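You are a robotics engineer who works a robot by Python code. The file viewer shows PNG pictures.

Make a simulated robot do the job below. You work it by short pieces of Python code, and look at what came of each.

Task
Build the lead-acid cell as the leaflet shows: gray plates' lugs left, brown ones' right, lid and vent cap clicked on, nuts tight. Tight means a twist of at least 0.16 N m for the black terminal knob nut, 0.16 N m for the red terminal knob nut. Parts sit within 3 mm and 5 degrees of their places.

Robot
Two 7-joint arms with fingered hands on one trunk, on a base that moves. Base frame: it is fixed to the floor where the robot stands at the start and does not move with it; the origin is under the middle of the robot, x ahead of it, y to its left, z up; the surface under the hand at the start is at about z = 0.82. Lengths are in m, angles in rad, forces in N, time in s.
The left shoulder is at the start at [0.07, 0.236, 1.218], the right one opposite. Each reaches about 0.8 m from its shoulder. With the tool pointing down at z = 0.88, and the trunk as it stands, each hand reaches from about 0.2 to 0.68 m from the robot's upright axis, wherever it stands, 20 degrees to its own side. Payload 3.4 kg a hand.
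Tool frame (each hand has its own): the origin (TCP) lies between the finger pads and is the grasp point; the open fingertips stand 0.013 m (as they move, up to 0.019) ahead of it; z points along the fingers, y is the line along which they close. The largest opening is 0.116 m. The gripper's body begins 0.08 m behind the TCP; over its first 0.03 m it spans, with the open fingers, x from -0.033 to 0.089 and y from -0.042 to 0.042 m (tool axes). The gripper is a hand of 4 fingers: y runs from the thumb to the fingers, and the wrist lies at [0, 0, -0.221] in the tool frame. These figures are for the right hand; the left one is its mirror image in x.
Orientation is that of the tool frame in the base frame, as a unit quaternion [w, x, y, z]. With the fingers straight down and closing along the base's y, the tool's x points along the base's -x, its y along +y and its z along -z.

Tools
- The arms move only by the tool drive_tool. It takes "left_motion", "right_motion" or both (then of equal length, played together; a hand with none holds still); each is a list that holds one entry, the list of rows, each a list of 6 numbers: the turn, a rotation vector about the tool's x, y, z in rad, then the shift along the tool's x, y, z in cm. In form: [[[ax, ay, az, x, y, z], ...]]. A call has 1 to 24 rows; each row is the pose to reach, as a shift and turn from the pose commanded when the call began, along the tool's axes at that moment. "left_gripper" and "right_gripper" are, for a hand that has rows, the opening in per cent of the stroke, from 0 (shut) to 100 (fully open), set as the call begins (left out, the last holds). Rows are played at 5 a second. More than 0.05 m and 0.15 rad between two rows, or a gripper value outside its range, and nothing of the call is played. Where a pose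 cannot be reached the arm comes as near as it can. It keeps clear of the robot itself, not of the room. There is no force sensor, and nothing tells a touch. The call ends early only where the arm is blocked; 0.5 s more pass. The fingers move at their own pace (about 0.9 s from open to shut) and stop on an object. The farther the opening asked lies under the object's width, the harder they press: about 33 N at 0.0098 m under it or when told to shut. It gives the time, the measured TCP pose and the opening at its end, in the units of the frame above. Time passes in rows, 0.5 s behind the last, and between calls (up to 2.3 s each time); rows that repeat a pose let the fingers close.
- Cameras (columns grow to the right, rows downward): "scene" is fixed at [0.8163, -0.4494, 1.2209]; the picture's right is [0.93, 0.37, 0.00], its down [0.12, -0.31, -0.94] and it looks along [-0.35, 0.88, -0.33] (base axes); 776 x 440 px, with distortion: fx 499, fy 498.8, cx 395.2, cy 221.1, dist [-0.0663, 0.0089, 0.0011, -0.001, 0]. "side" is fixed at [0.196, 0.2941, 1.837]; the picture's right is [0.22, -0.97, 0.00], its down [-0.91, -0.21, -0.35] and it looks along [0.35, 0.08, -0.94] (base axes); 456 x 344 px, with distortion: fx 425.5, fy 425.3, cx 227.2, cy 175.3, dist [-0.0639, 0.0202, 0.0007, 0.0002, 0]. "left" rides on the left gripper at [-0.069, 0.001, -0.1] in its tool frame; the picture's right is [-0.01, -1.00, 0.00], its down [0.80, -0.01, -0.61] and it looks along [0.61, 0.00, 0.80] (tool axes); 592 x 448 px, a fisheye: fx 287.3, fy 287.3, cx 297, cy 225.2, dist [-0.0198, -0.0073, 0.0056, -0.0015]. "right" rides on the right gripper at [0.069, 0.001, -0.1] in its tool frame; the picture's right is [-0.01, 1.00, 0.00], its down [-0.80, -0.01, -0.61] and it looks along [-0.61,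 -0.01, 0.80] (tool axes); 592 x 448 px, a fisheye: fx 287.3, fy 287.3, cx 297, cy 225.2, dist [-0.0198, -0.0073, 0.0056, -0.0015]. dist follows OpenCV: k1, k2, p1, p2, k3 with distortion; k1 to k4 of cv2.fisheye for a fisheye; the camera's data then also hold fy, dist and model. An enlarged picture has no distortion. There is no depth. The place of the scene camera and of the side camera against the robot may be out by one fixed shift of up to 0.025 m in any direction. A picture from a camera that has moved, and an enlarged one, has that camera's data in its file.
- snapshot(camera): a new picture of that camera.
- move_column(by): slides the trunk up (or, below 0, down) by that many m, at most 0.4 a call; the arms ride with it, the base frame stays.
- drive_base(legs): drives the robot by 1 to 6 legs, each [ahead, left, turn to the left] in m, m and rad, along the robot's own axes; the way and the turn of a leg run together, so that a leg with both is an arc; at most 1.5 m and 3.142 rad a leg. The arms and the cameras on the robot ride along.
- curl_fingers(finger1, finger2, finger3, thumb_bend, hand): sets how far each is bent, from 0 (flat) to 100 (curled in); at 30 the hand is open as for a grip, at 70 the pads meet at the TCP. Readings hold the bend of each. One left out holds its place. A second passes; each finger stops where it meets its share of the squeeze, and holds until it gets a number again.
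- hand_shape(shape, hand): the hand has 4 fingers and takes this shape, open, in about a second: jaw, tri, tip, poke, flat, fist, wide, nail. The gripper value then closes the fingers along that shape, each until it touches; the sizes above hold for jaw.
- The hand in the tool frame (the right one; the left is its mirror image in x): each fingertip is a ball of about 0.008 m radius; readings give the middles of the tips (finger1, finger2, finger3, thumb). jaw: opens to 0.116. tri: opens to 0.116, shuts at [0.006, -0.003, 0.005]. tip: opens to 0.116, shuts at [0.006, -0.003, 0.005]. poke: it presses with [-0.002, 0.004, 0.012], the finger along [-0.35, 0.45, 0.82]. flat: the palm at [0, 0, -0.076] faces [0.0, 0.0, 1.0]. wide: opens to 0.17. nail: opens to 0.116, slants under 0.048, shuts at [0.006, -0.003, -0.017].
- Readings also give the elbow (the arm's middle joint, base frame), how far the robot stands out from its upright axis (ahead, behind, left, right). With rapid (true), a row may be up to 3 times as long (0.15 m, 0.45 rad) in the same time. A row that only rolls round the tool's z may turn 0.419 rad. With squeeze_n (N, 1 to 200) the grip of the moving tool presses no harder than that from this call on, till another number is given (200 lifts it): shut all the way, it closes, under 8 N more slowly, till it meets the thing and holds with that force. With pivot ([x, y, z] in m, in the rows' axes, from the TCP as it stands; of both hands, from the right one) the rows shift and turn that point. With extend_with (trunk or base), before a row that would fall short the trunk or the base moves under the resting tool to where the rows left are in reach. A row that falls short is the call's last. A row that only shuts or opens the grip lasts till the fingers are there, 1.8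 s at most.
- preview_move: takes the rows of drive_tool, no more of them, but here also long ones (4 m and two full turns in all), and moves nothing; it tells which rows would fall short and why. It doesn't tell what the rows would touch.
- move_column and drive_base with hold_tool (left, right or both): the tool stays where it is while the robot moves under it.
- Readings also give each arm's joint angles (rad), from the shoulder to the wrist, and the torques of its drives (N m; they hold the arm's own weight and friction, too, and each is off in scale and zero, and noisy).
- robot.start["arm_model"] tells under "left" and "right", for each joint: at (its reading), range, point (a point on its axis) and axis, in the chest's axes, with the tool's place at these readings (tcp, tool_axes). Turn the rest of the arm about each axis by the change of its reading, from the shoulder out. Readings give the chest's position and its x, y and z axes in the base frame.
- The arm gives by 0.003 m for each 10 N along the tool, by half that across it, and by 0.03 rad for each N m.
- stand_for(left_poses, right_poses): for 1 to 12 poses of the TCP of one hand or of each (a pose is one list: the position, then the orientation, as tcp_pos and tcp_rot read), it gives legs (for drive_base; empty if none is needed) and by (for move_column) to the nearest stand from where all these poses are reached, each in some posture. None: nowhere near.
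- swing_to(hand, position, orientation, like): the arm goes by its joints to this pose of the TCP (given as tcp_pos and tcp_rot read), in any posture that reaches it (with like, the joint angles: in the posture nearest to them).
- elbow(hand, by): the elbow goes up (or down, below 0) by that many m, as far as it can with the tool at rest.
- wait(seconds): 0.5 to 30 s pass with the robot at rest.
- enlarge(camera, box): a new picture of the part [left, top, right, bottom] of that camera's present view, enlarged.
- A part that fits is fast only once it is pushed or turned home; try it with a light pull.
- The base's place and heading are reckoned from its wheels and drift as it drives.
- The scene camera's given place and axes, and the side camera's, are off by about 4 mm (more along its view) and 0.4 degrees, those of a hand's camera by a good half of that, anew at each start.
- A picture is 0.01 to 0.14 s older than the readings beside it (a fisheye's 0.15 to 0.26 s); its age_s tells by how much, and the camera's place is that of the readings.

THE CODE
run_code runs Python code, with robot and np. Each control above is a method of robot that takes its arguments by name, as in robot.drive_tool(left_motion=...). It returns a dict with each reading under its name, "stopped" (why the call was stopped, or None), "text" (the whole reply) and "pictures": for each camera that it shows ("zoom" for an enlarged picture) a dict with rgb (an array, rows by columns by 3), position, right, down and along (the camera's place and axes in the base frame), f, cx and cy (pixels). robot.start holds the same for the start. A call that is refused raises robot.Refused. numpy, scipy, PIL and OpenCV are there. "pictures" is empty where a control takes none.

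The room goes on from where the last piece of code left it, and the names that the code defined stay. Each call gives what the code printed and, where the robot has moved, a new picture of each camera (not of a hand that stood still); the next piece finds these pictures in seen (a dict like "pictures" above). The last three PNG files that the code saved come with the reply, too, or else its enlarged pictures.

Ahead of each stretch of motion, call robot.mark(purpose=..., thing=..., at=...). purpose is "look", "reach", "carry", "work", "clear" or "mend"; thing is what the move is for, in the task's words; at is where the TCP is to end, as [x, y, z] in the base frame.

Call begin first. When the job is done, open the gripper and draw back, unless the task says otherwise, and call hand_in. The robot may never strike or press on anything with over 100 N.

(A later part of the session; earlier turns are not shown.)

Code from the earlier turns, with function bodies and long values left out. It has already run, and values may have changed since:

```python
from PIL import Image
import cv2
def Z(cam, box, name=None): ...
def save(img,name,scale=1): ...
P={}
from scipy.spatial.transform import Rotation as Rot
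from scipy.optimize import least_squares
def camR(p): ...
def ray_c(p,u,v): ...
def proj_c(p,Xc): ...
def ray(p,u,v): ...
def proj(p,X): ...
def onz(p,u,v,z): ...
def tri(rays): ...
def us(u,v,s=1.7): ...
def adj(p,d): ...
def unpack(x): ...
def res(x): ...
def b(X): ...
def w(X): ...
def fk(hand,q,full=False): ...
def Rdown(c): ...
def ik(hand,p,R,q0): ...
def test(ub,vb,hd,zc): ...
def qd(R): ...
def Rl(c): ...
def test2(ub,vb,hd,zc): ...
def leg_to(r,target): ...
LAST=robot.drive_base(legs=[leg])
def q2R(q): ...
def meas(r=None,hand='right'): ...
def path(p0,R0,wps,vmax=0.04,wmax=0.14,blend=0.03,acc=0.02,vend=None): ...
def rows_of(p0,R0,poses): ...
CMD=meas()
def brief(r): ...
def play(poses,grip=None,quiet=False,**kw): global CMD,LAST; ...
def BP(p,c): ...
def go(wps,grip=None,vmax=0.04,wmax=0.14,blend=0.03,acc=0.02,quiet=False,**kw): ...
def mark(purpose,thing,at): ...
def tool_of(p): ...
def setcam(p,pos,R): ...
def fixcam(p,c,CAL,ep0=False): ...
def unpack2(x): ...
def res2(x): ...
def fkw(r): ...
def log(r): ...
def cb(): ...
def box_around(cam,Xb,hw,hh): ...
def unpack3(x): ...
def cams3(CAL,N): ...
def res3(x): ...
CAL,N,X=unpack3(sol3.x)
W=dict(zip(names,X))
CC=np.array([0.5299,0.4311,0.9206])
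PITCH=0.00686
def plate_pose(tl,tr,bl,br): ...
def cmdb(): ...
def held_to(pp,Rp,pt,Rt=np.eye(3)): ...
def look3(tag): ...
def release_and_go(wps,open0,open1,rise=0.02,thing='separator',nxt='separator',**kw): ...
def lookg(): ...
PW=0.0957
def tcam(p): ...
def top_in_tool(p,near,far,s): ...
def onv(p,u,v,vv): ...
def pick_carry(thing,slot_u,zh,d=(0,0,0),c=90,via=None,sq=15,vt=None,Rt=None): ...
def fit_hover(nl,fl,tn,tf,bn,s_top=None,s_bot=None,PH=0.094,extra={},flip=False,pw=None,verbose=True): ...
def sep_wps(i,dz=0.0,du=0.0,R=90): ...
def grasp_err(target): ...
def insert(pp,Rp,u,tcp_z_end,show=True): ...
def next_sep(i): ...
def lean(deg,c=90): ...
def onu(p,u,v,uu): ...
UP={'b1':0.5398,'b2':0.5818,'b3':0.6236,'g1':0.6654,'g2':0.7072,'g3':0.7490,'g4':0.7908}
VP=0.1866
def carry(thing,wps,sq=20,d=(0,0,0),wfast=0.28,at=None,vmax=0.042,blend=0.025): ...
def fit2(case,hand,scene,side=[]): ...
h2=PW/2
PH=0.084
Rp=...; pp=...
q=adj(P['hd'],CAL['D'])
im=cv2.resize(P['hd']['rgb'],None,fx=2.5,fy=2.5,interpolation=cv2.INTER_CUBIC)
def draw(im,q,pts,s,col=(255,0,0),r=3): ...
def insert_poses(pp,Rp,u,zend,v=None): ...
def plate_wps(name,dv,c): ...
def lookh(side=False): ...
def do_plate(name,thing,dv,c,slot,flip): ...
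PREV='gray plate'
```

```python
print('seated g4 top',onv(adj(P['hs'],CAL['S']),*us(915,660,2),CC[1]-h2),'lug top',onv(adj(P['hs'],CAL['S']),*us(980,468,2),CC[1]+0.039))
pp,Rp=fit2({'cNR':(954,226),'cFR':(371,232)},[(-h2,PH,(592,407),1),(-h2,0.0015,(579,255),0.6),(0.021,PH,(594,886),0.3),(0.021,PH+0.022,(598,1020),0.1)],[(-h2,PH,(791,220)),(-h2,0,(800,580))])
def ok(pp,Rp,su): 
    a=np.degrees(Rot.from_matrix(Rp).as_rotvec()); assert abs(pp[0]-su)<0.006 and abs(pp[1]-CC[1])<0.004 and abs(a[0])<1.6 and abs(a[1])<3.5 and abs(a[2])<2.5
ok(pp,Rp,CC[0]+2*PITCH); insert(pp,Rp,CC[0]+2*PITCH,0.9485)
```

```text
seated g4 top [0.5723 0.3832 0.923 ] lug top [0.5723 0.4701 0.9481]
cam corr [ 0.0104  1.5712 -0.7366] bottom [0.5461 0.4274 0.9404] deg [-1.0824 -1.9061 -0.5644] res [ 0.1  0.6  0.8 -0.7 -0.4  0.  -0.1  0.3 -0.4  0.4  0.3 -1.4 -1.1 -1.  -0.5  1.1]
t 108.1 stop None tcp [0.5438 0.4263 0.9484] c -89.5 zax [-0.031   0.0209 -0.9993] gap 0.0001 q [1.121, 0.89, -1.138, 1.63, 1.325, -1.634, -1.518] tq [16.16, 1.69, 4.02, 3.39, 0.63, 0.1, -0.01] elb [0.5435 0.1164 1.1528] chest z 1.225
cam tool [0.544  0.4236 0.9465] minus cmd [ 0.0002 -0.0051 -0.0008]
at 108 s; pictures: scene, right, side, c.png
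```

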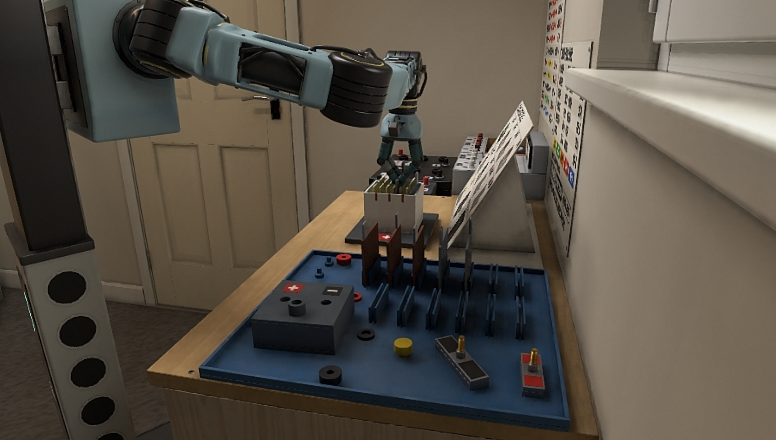

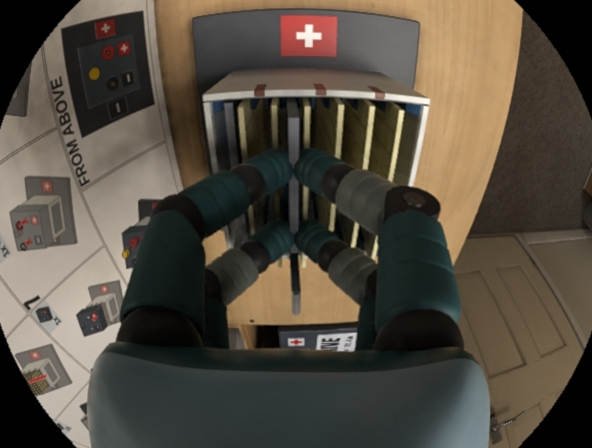

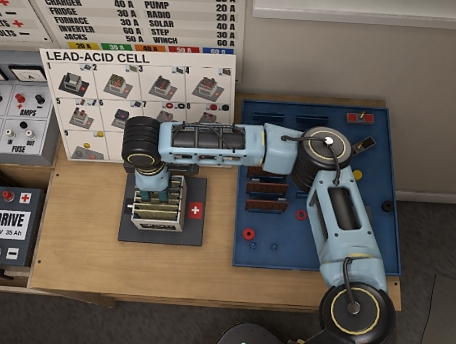

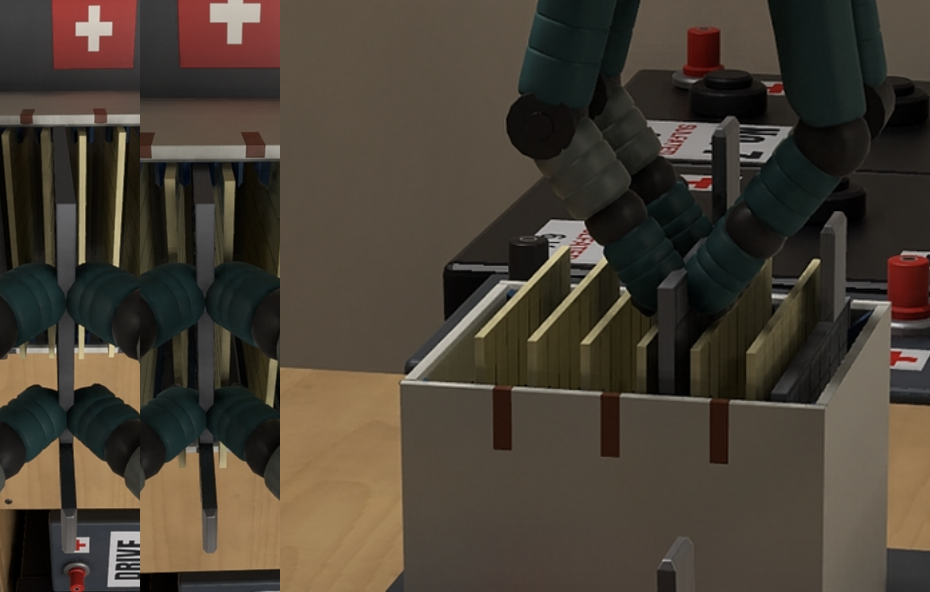

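```python
def release_and_go(wps,open0,open1,rise=0.02,thing='separator',nxt='separator',**kw):
    p,R=cmdb(); mark('clear',thing,p+[0,0,rise])
    first=BP(p+[0,0,0.0012],R)
    ps=path(*first,[BP(p+[0,0,rise],R)]+[BP(*x) for x in wps],vmax=0.044,acc=0.012,blend=0.02,**kw)
    mark('reach',nxt,wps[-1][0]); return play([first]+ps,grip=open0)
do_plate('g2','gray plate',0.008,270,-6,False)
```

```text
t 111.8 stop None tcp [0.705  0.1942 0.9113] c -89.9 zax [-0.0026  0.003  -1.    ] gap 0.0114 q [0.85, 1.508, -1.093, 1.552, 1.538, -1.326, -2.143] tq [9.8, 5.75, 4.26, 1.39, -0.07, -0.25, 0.0] elb [ 0.5225 -0.0398  1.2066] chest z 1.2245
grasp err mm [-2.  -1.4  1.4]
rows 16
t 116.5 stop None tcp [0.489  0.4399 1.0221] c -89.98 zax [ 0.0002  0.0028 -1.    ] gap 0.0007 q [1.306, 0.813, -1.168, 1.751, 1.424, -1.803, -1.297] tq [16.86, 1.15, 4.55, 2.07, 0.05, -0.08, -0.11] elb [0.5421 0.1452 1.178 ] chest z 1.2219
cam tool [0.4882 0.4378 1.0214] minus cmd [-0.0005 -0.0048 -0.0016] [[0.0191, 0.0068, 0.0042], [-0.0196, 0.0071, 0.0042], [-0.019, -0.0075, 0.0036], [0.0185, -0.0065, 0.0037]]
at 116 s; pictures: scene, right, side, a.png, b.png
```

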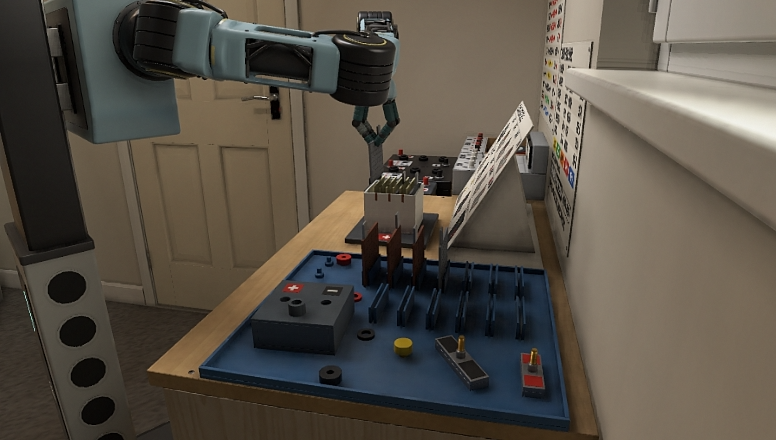

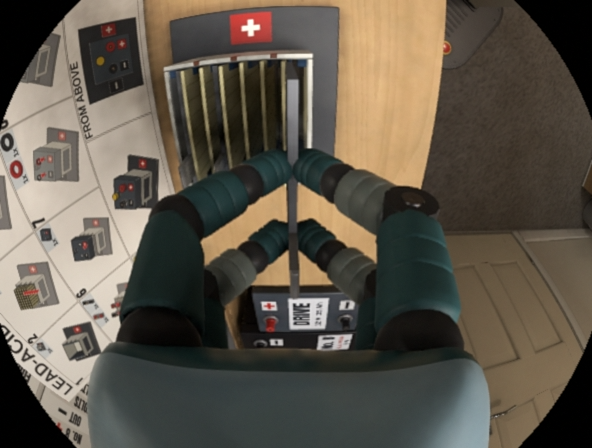

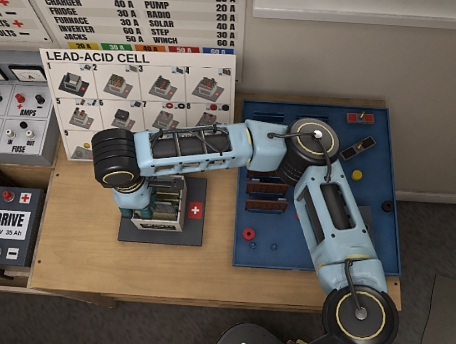

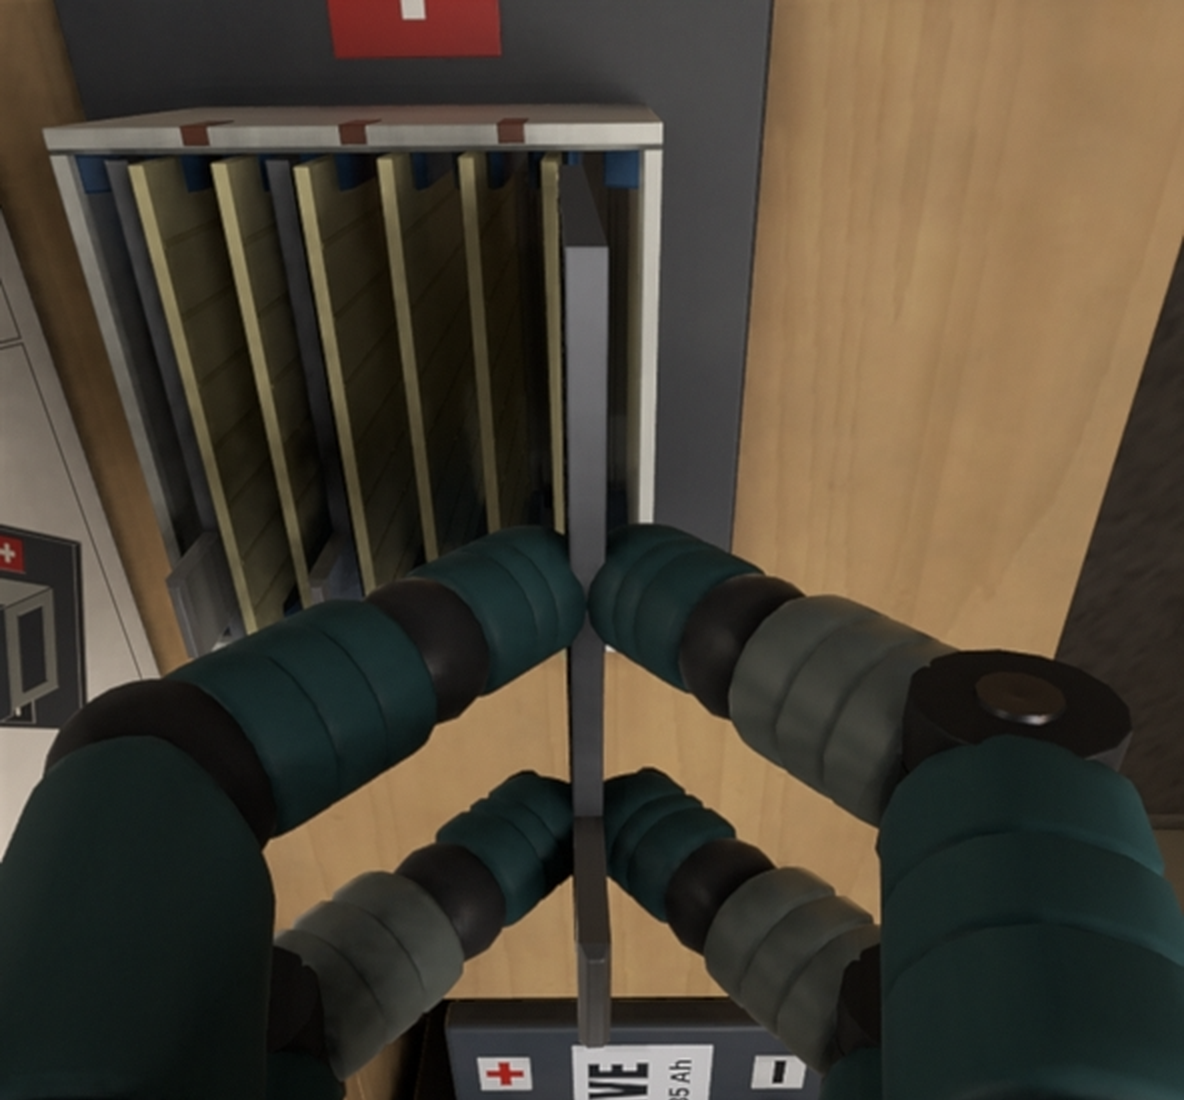

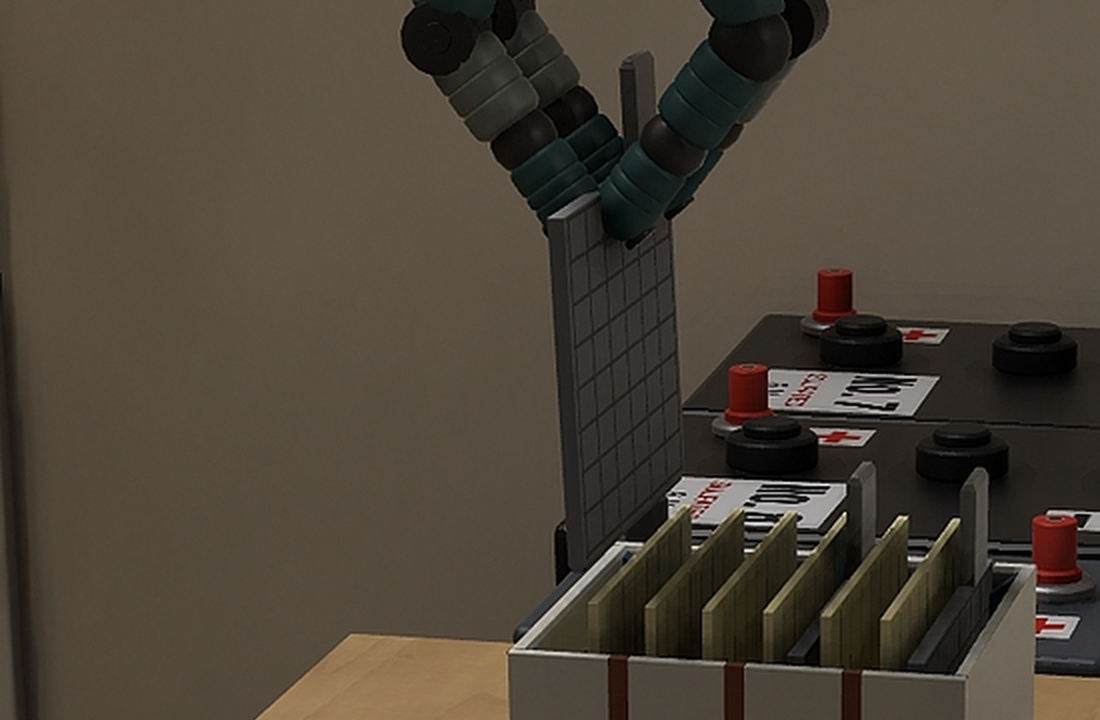

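```python
pp,Rp=fit2({'cNR':(662,123),'cFR':(43,129)},[(-h2,PH,(587,246),1),(-h2,0.0015,(571,166),0.8),(0.021,PH,(588,817),0.3),(0.039,PH+0.0235,(595,1043),0.1)],[(-h2,PH,(556,218)),(-h2,0,(577,571))])
ok(pp,Rp,CC[0]-6*PITCH); insert(pp,Rp,CC[0]-6*PITCH,0.9485)
```

```text
cam corr [0.0858 1.372  0.8111] bottom [0.4921 0.4311 0.9395] deg [ 0.2416 -2.5363 -0.7697] res [ 0.8  1.  -0.4 -0.8 -0.2  0.  -0.2  0.3  0.4 -0.4 -0.3 -0.5 -0.6 -1.3 -0.2  1.1]
t 119.0 stop None tcp [0.4903 0.4395 0.9506] c -89.32 zax [-0.0458 -0.005  -0.9989] gap 0.0007 q [1.173, 0.812, -1.211, 1.696, 1.354, -1.658, -1.361] tq [17.19, 1.09, 4.95, 2.73, -0.47, 1.38, -0.09] elb [0.5338 0.1386 1.1513] chest z 1.2219
cam tool [0.4883 0.4388 0.9503] minus cmd [-0.0006 -0.0041  0.0005]
at 119 s; pictures: scene, right, side, c.png
```

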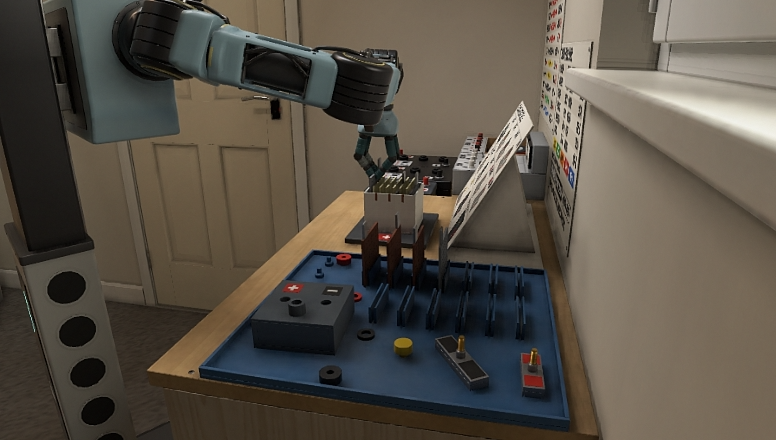

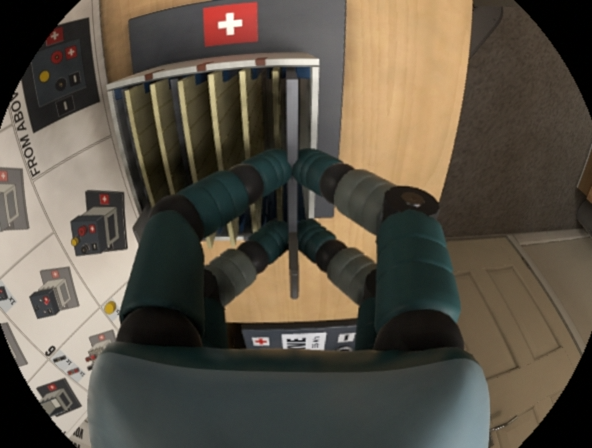

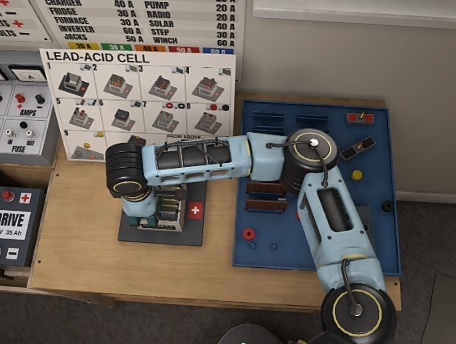

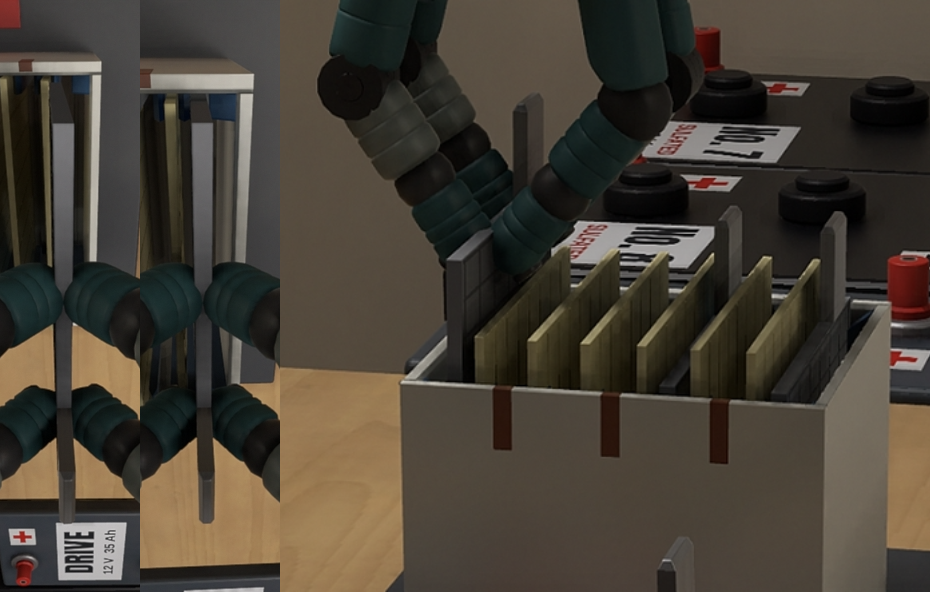

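```python
def do_plate(name,thing,dv,c,slot,flip):
    global PREV
    release_and_go(plate_wps(name,dv,c),10,10,thing=PREV,nxt=thing); PREV=thing
    e=grasp_err([UP[name],VP+dv,0.909]); assert np.abs(e).max()<0.0035
    p,R=cmdb(); su=CC[0]+slot*PITCH; tv=CC[1]+0.0035+(-dv if flip else dv); c2=360-c if flip else c
    mid=[min(0.62,(p[0]+su)/2),0.31,1.052]
    if not flip:
        carry(thing,[(p+[0,0,0.138],R),(mid,c),([su,tv,1.047],c2),([su,tv,1.023],c2)],at=[su,tv,0.95],wfast=0.14)
    else:
        carry(thing,[(p+[0,0,0.140],R)],at=[su,tv,0.95],wfast=0.14)
        ps=path(*CMD,[BP(mid,180),BP([su,tv,1.047],c2),BP([su,tv,1.023],c2)],vmax=0.042,wmax=0.148,acc=0.02,blend=0.02); print(len(ps)); play(ps)
    lookh()
do_plate('g1','gray plate',0.008,270,-2,True)
```

```text
t 122.5 stop None tcp [0.6641 0.1965 0.9112] c -89.98 zax [-0.003  -0.0026 -1.    ] gap 0.0126 q [0.902, 1.588, -1.196, 1.751, 1.531, -1.283, -2.009] tq [7.71, 5.72, 3.88, 1.28, -0.12, -0.04, 0.0] elb [ 0.5142 -0.0586  1.2199] chest z 1.2253
grasp err mm [-1.6  0.9  1.8]
rows 8
t 125.0 stop None tcp [0.6655 0.1956 1.048 ] c -89.98 zax [-0.0015 -0.0013 -1.    ] gap 0.0046 q [1.075, 1.635, -0.949, 1.785, 1.63, -1.688, -2.018] tq [9.31, 4.18, 4.89, 0.48, 0.0, -0.21, -0.12] elb [ 0.5096 -0.0649  1.234 ] chest z 1.2213
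24
t 130.2 stop None tcp [0.5167 0.4246 1.0237] c 89.85 zax [ 0.0002  0.0028 -1.    ] gap 0.0039 q [1.323, 0.892, -1.18, 1.742, 1.447, -1.784, 1.77] tq [16.95, 1.51, 5.23, 2.28, -0.05, 0.01, -0.08] elb [0.5448 0.1208 1.183 ] chest z 1.2202
cam tool [0.5173 0.4239 1.0241] minus cmd [ 0.0011 -0.0027  0.0011] [[0.0186, 0.0019, 0.0017], [-0.0187, 0.0051, 0.0037], [-0.0184, -0.0065, 0.0041], [0.0174, -0.0049, 0.0016]]
at 130 s; pictures: scene, right, side, a.png, b.png
```

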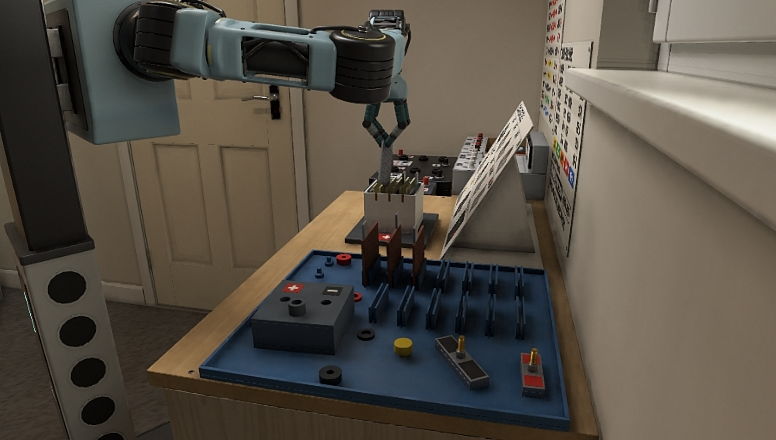

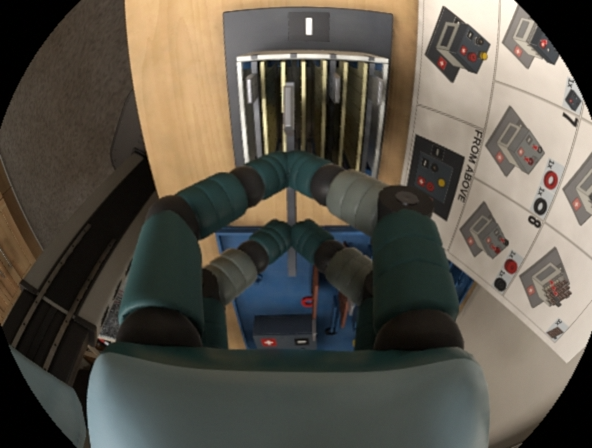

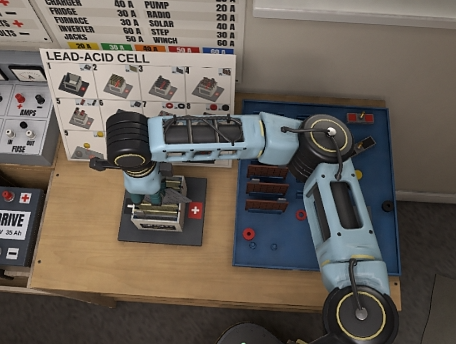

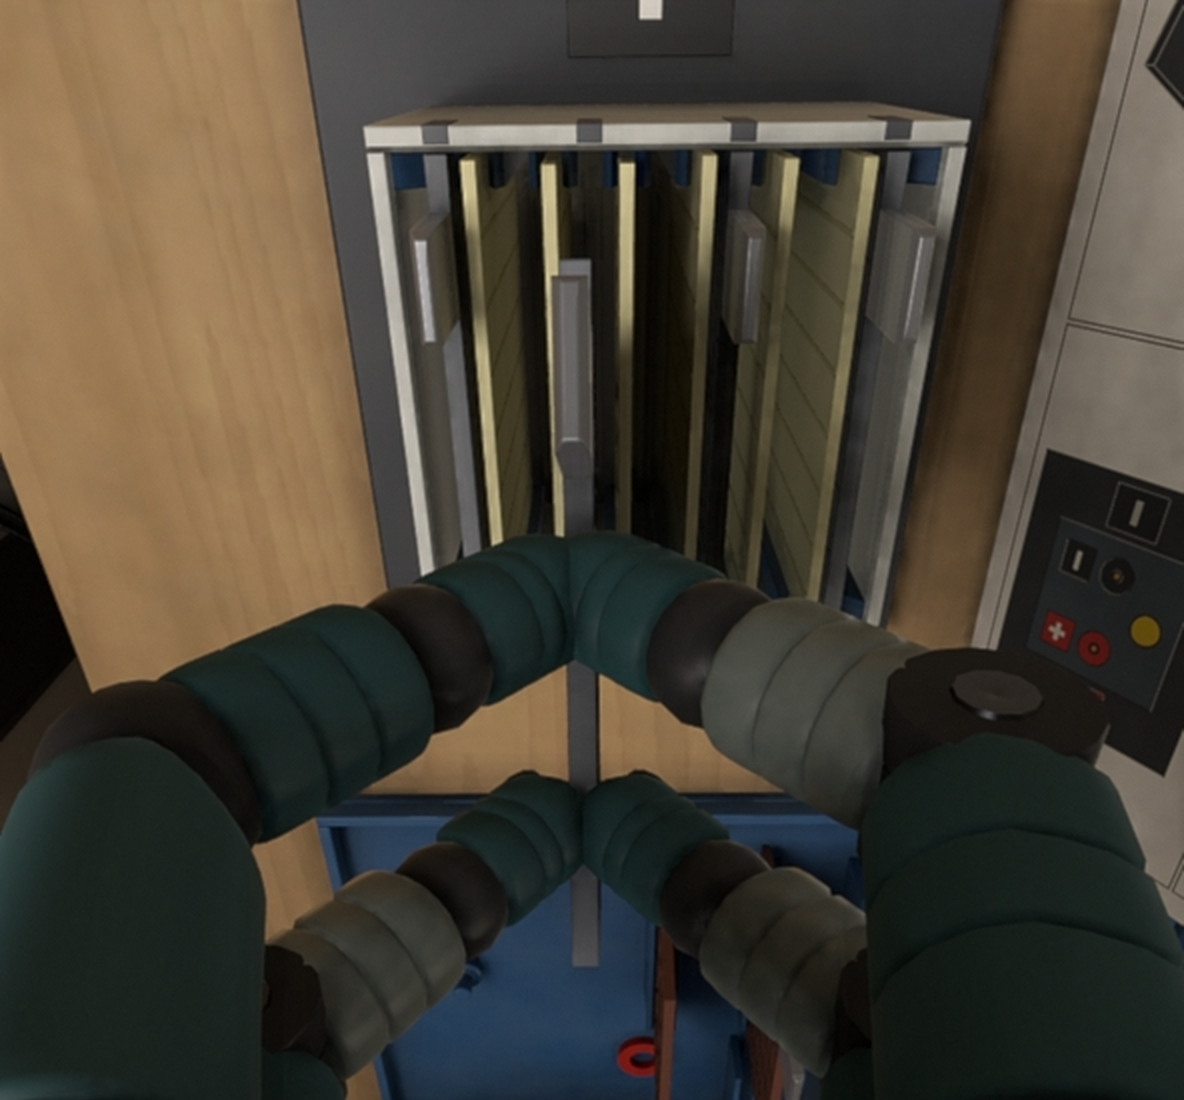

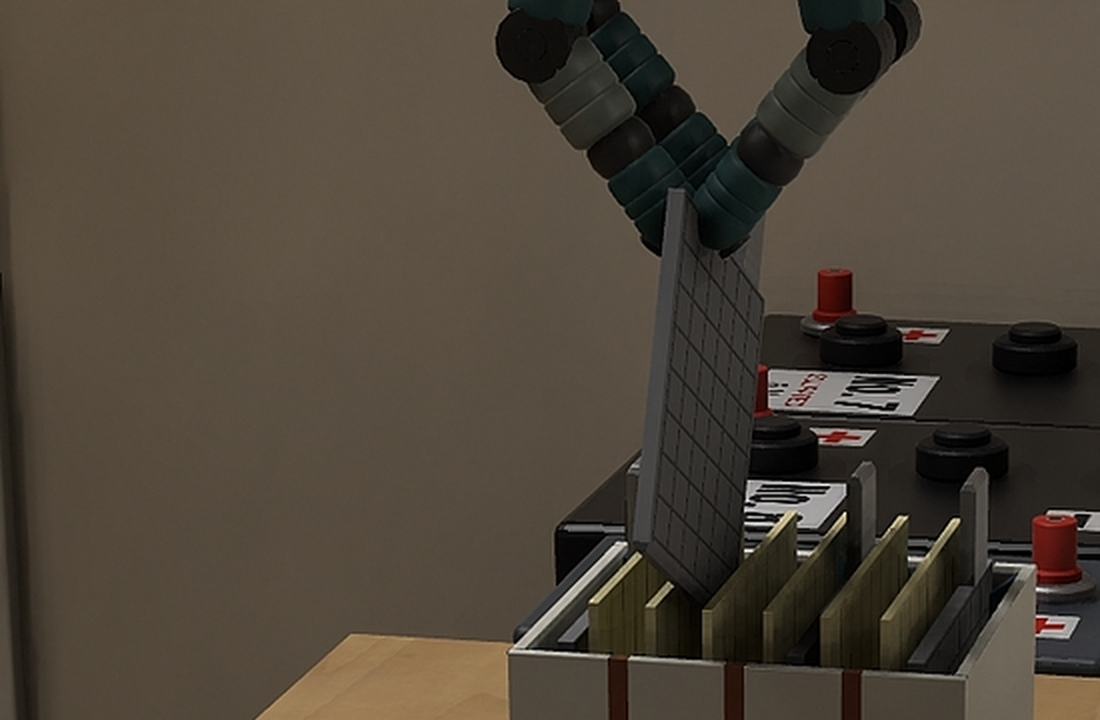

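```python
P['hd']=Z('side',box_around('side',CC+[-0.01,0,0.0],42,36)); P['hs2']=Z('scene',box_around('scene',CC+[-0.014,0,0.05],44,38))
def fit3(case,hand,scene,x0):
    H0=fixcam(P['h'],'R',CAL); Sq=adj(P['hs'],CAL['S'])
    def f(x):
        H=adj(H0,x[:6]); R=Rot.from_rotvec(x[9:12]).as_matrix(); C=lambda v,z: w(x[6:9]+R@np.array([0,v,z]))
        r=list(x[:3]/0.001)+list(x[3:6]/0.002)
        for n,uv in case.items(): r+=list((proj(H,W[n])[0]-us(*uv,2))*2)
        for v,z,uv,wr in hand: r+=list((proj(H,C(v,z))[0]-us(*uv,2))*2*np.array([1,wr]))
        for v,z,uv in scene: r+=list((proj(Sq,C(v,z))[0]-us(*uv,2))*2/1.5)
        return np.array(r)
    s=least_squares(f,np.r_[np.zeros(6),x0],x_scale=0.001)
    print('cam corr',b(s.x[:3])*1000,'bottom',s.x[6:9],'deg',np.degrees(s.x[9:12]),'res',np.round(s.fun[6:],1))
    return s.x[6:9],Rot.from_rotvec(s.x[9:12]).as_matrix(),s.x[:6]
pp,Rp,cc=fit3({'cNL':(364,126),'cFL':(970,120)},[(h2,PH,(575,260),1),(-h2,PH,(585,966),1),(0.039,PH+0.023,(570,276),0.3),(0.021,PH+0.023,(572,445),0.3)],[(-h2,PH,(676,190)),(-h2,0,(642,549))],[0.512,0.41,0.94,-0.4,0,0])
for n,(v,z) in dict(tl=(h2,PH),tr=(-h2,PH),bl=(h2,0),br=(-h2,0)).items(): print(n,pp+Rp@np.array([0,v,z]))
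t,R=tool_of(P['h']); t=t+cc[:3]
for f_ in LAST['right_fingertips']: print('tip',b(t+R@np.array(f_)),'in plate',Rp.T@(b(t+R@np.array(f_))-pp))
print(LAST['right_bend'])
pts=[pp+Rp@np.array([0,v,z]) for v,z in ((h2,PH),(-h2,PH),(h2,0),(-h2,0))]
im=cv2.resize(P['hd']['rgb'],None,fx=2.5,fy=2.5,interpolation=cv2.INTER_CUBIC); draw(im,adj(P['hd'],CAL['D']),pts,2.5); save(im,'a.png')
im=cv2.resize(P['hs2']['rgb'],None,fx=2,fy=2,interpolation=cv2.INTER_CUBIC); draw(im,adj(P['hs2'],CAL['S']),pts,2); save(im[:,400:1200],'b.png')
```

```text
cam corr [-0.6549 -1.908   0.82  ] bottom [0.5156 0.3927 0.9344] deg [-25.5168  -0.0102   0.2159] res [-3.3  0.8  3.1  0.3  0.2  0.4 -0.  -2.3 -0.4  0.5  0.2  2.7  0.2 -3.  -0.2  0.1]
tl [0.5153 0.4721 0.9896]
tr [0.5156 0.3857 1.0308]
bl [0.5154 0.4359 0.9138]
br [0.5157 0.3495 0.955 ]
tip [0.5185 0.4406 1.0233] in plate [0.0031 0.0049 0.1008]
tip [0.5217 0.4033 1.0212] in plate [ 0.0061 -0.0279  0.0828]
tip [0.5101 0.4036 1.0208] in plate [-0.0055 -0.0274  0.0827]
tip [0.5117 0.4394 1.0234] in plate [-0.0037  0.0038  0.1004]
[73.0, 71.0, 71.0, 78.0]
at 130 s; pictures: a.png, b.png
```

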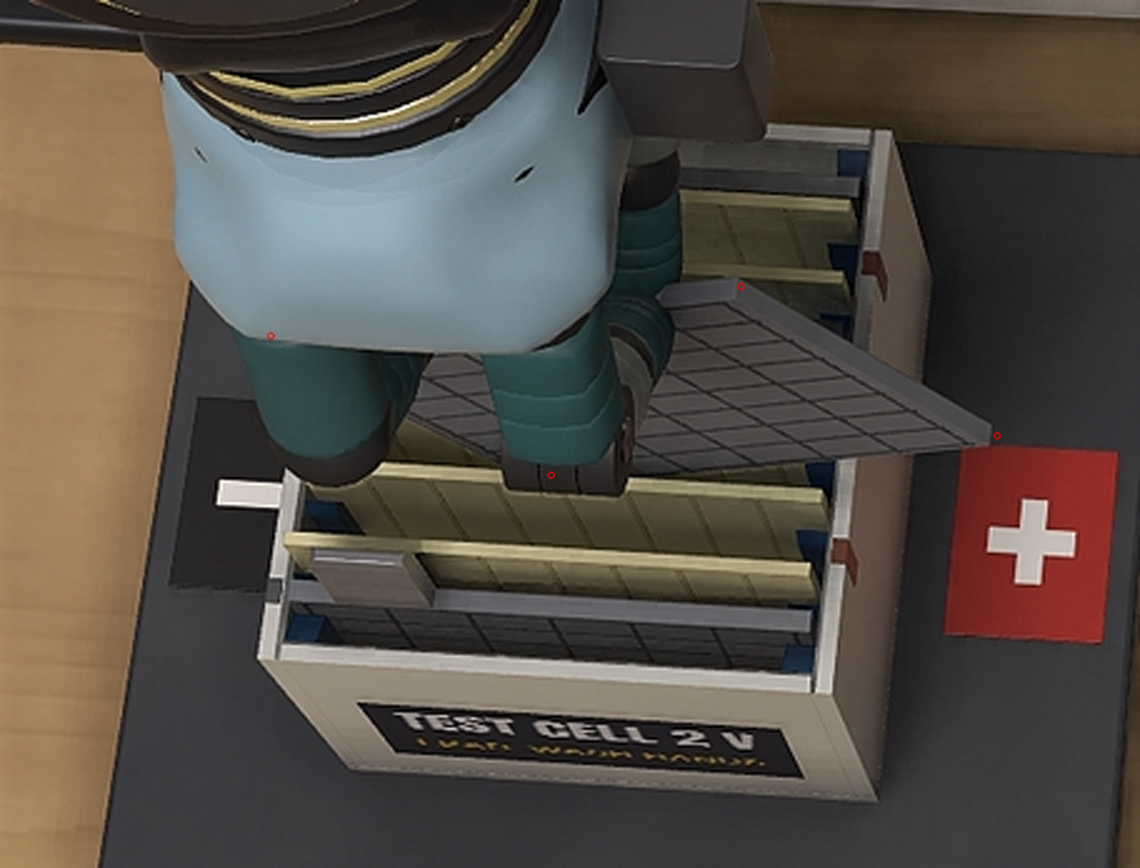

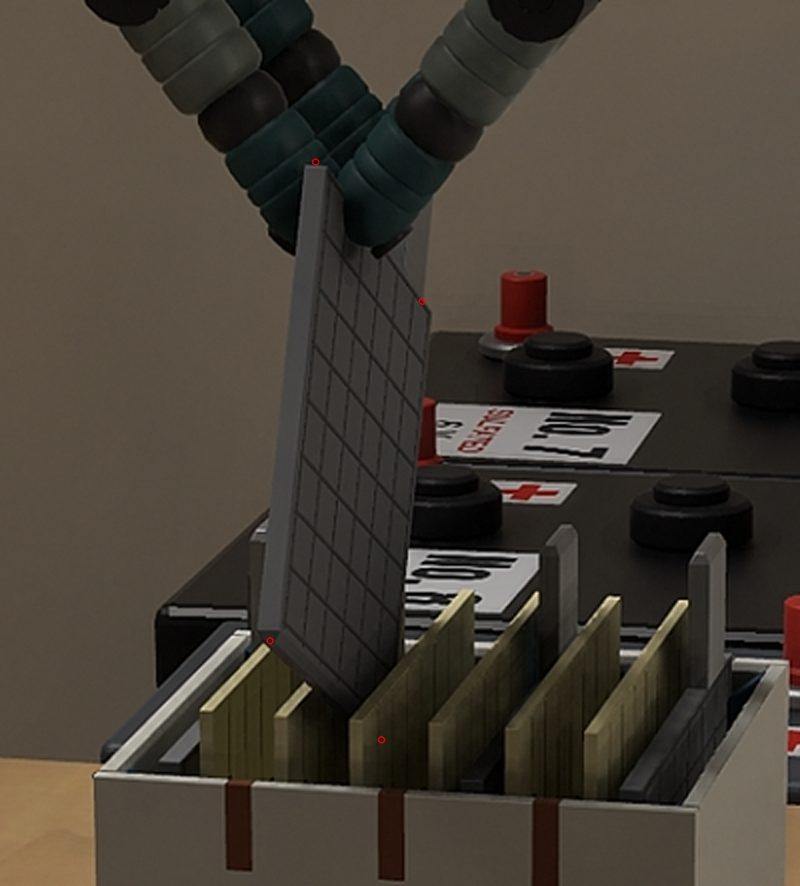

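```python
p,R=cmdb(); tgt=p+[0.0007,0.0255,-0.0305]
mark('mend','gray plate',tgt)
go([(p+[0.0007,0.018,-0.012],R),(tgt,R)],vmax=0.010,acc=0.005,blend=0.005)
def lookm():
    P['h']=Z('right',[190,40,400,330]); P['hs']=Z('scene',box_around('scene',CC+[0,0,0.04],60,50)); P['hd']=Z('side',box_around('side',CC+[-0.01,0,0.0],42,36))
    print(LAST['right_fingertips'])
    Image.fromarray(P['h']['rgb']).resize((1184,1184),Image.LANCZOS).crop((0,0,1184,1100)).save('a.png')
    Image.fromarray(P['hs']['rgb']).resize((1552,886),Image.LANCZOS).crop((0,0,1100,720)).save('b.png')
    save(P['hd']['rgb'],'c.png',2)
lookm()
```

```text
t 131.9 stop None tcp [0.5162 0.4496 0.9931] c 90.02 zax [ 0.0018  0.0041 -1.    ] gap 0.0039 q [1.288, 0.806, -1.213, 1.637, 1.382, -1.726, 1.744] tq [17.29, 0.73, 4.23, 2.6, 0.15, -0.2, -0.03] elb [0.5398 0.145  1.1718] chest z 1.2203
[[0.0186, 0.0019, 0.0017], [-0.0187, 0.0051, 0.0037], [-0.0184, -0.0065, 0.0041], [0.0174, -0.0049, 0.0016]]
at 132 s; pictures: scene, right, side, a.png, b.png, c.png
```

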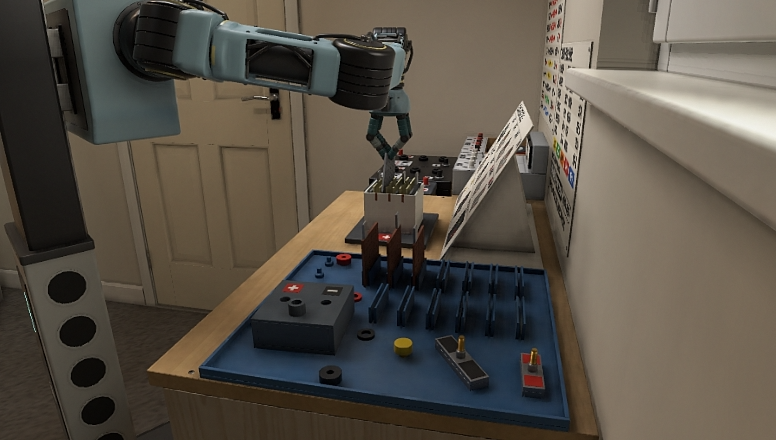

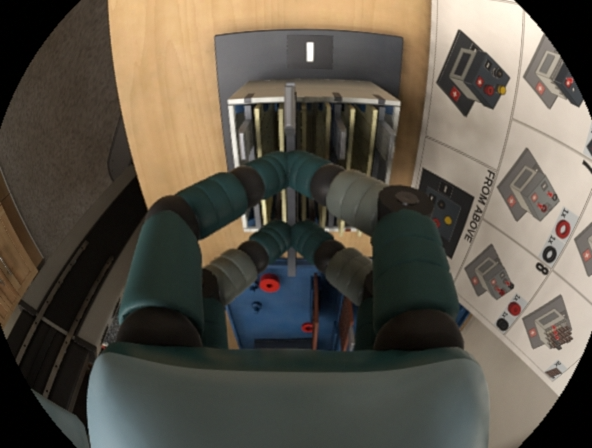

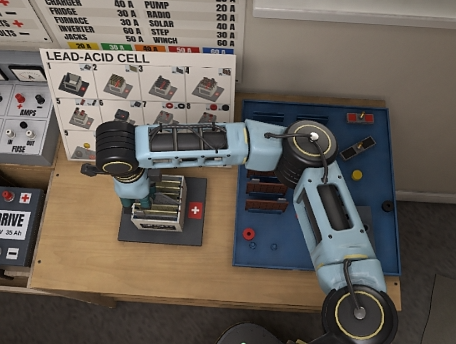

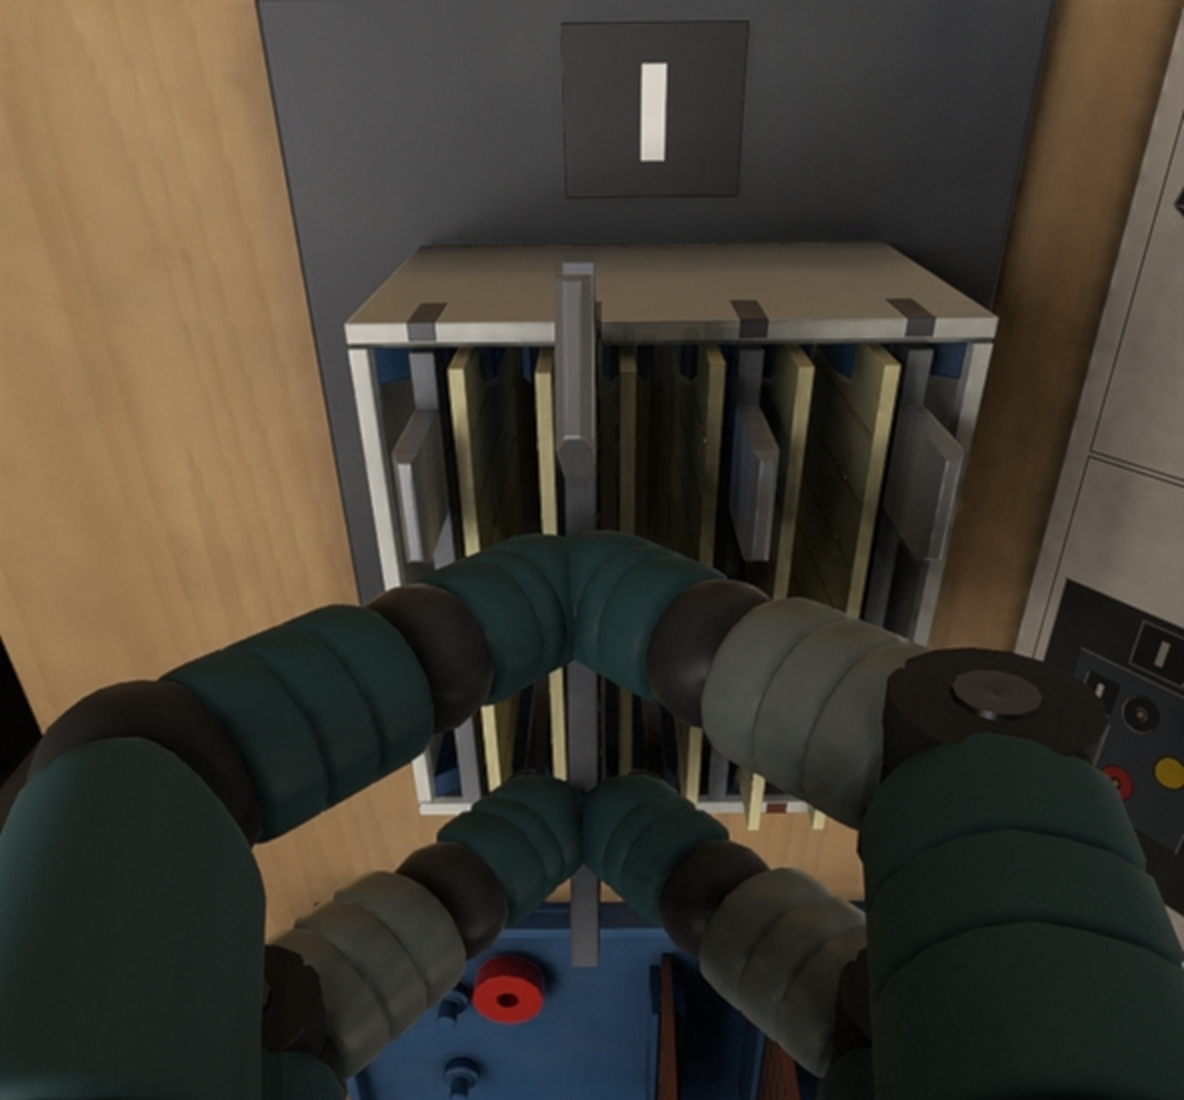

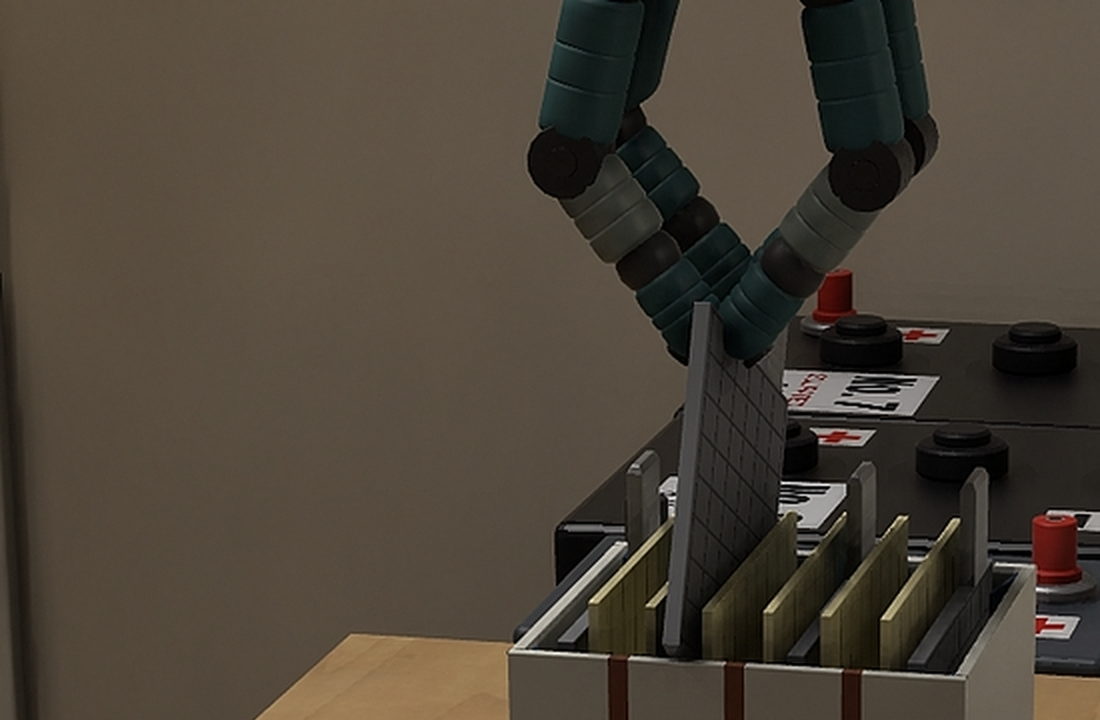

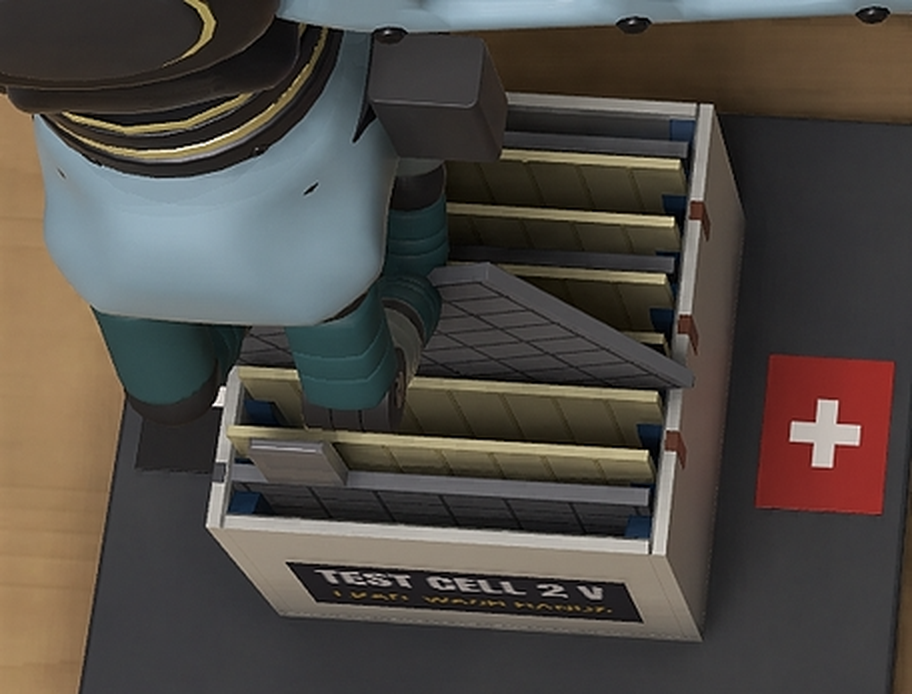

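```python
def tiltu(deg,c=90): return Rot.from_euler('x',deg,degrees=True).as_matrix()@Rdown(c)
p,R=cmdb(); tgt=np.array([0.5162-0.0005,0.4480+0.003,0.9780])
ps=[CMD]+path(*CMD,[BP(tgt,tiltu(-25.5))],vmax=0.01,wmax=0.10,acc=0.005)
print(robot.preview_move(right_motion=[rows_of(*CMD,ps)])['text'])
mark('mend','gray plate',tgt)
play(ps,grip=11); lookm()
```

```text
every row is in reach
right fingertips at the last pose, as now bent (base frame): [[0.435, 0.543, 0.968], [0.444, 0.508, 0.983], [0.432, 0.506, 0.983], [0.428, 0.541, 0.969]]
t 135.0 stop None tcp [0.5151 0.4494 0.979 ] c 89.84 zax [-0.0011 -0.4279 -0.9038] gap 0.0127 q [1.464, 0.461, -1.541, 1.121, 1.517, -1.951, 1.632] tq [19.31, 0.64, 3.44, 2.19, -0.05, -0.45, -0.1] elb [0.5    0.2364 1.2014] chest z 1.2267
[[0.0194, 0.0145, 0.0057], [-0.0187, 0.0155, 0.0059], [-0.0193, -0.0149, 0.0053], [0.0178, -0.0145, 0.0043]]
at 135 s; pictures: scene, right, side, a.png, b.png, c.png
```

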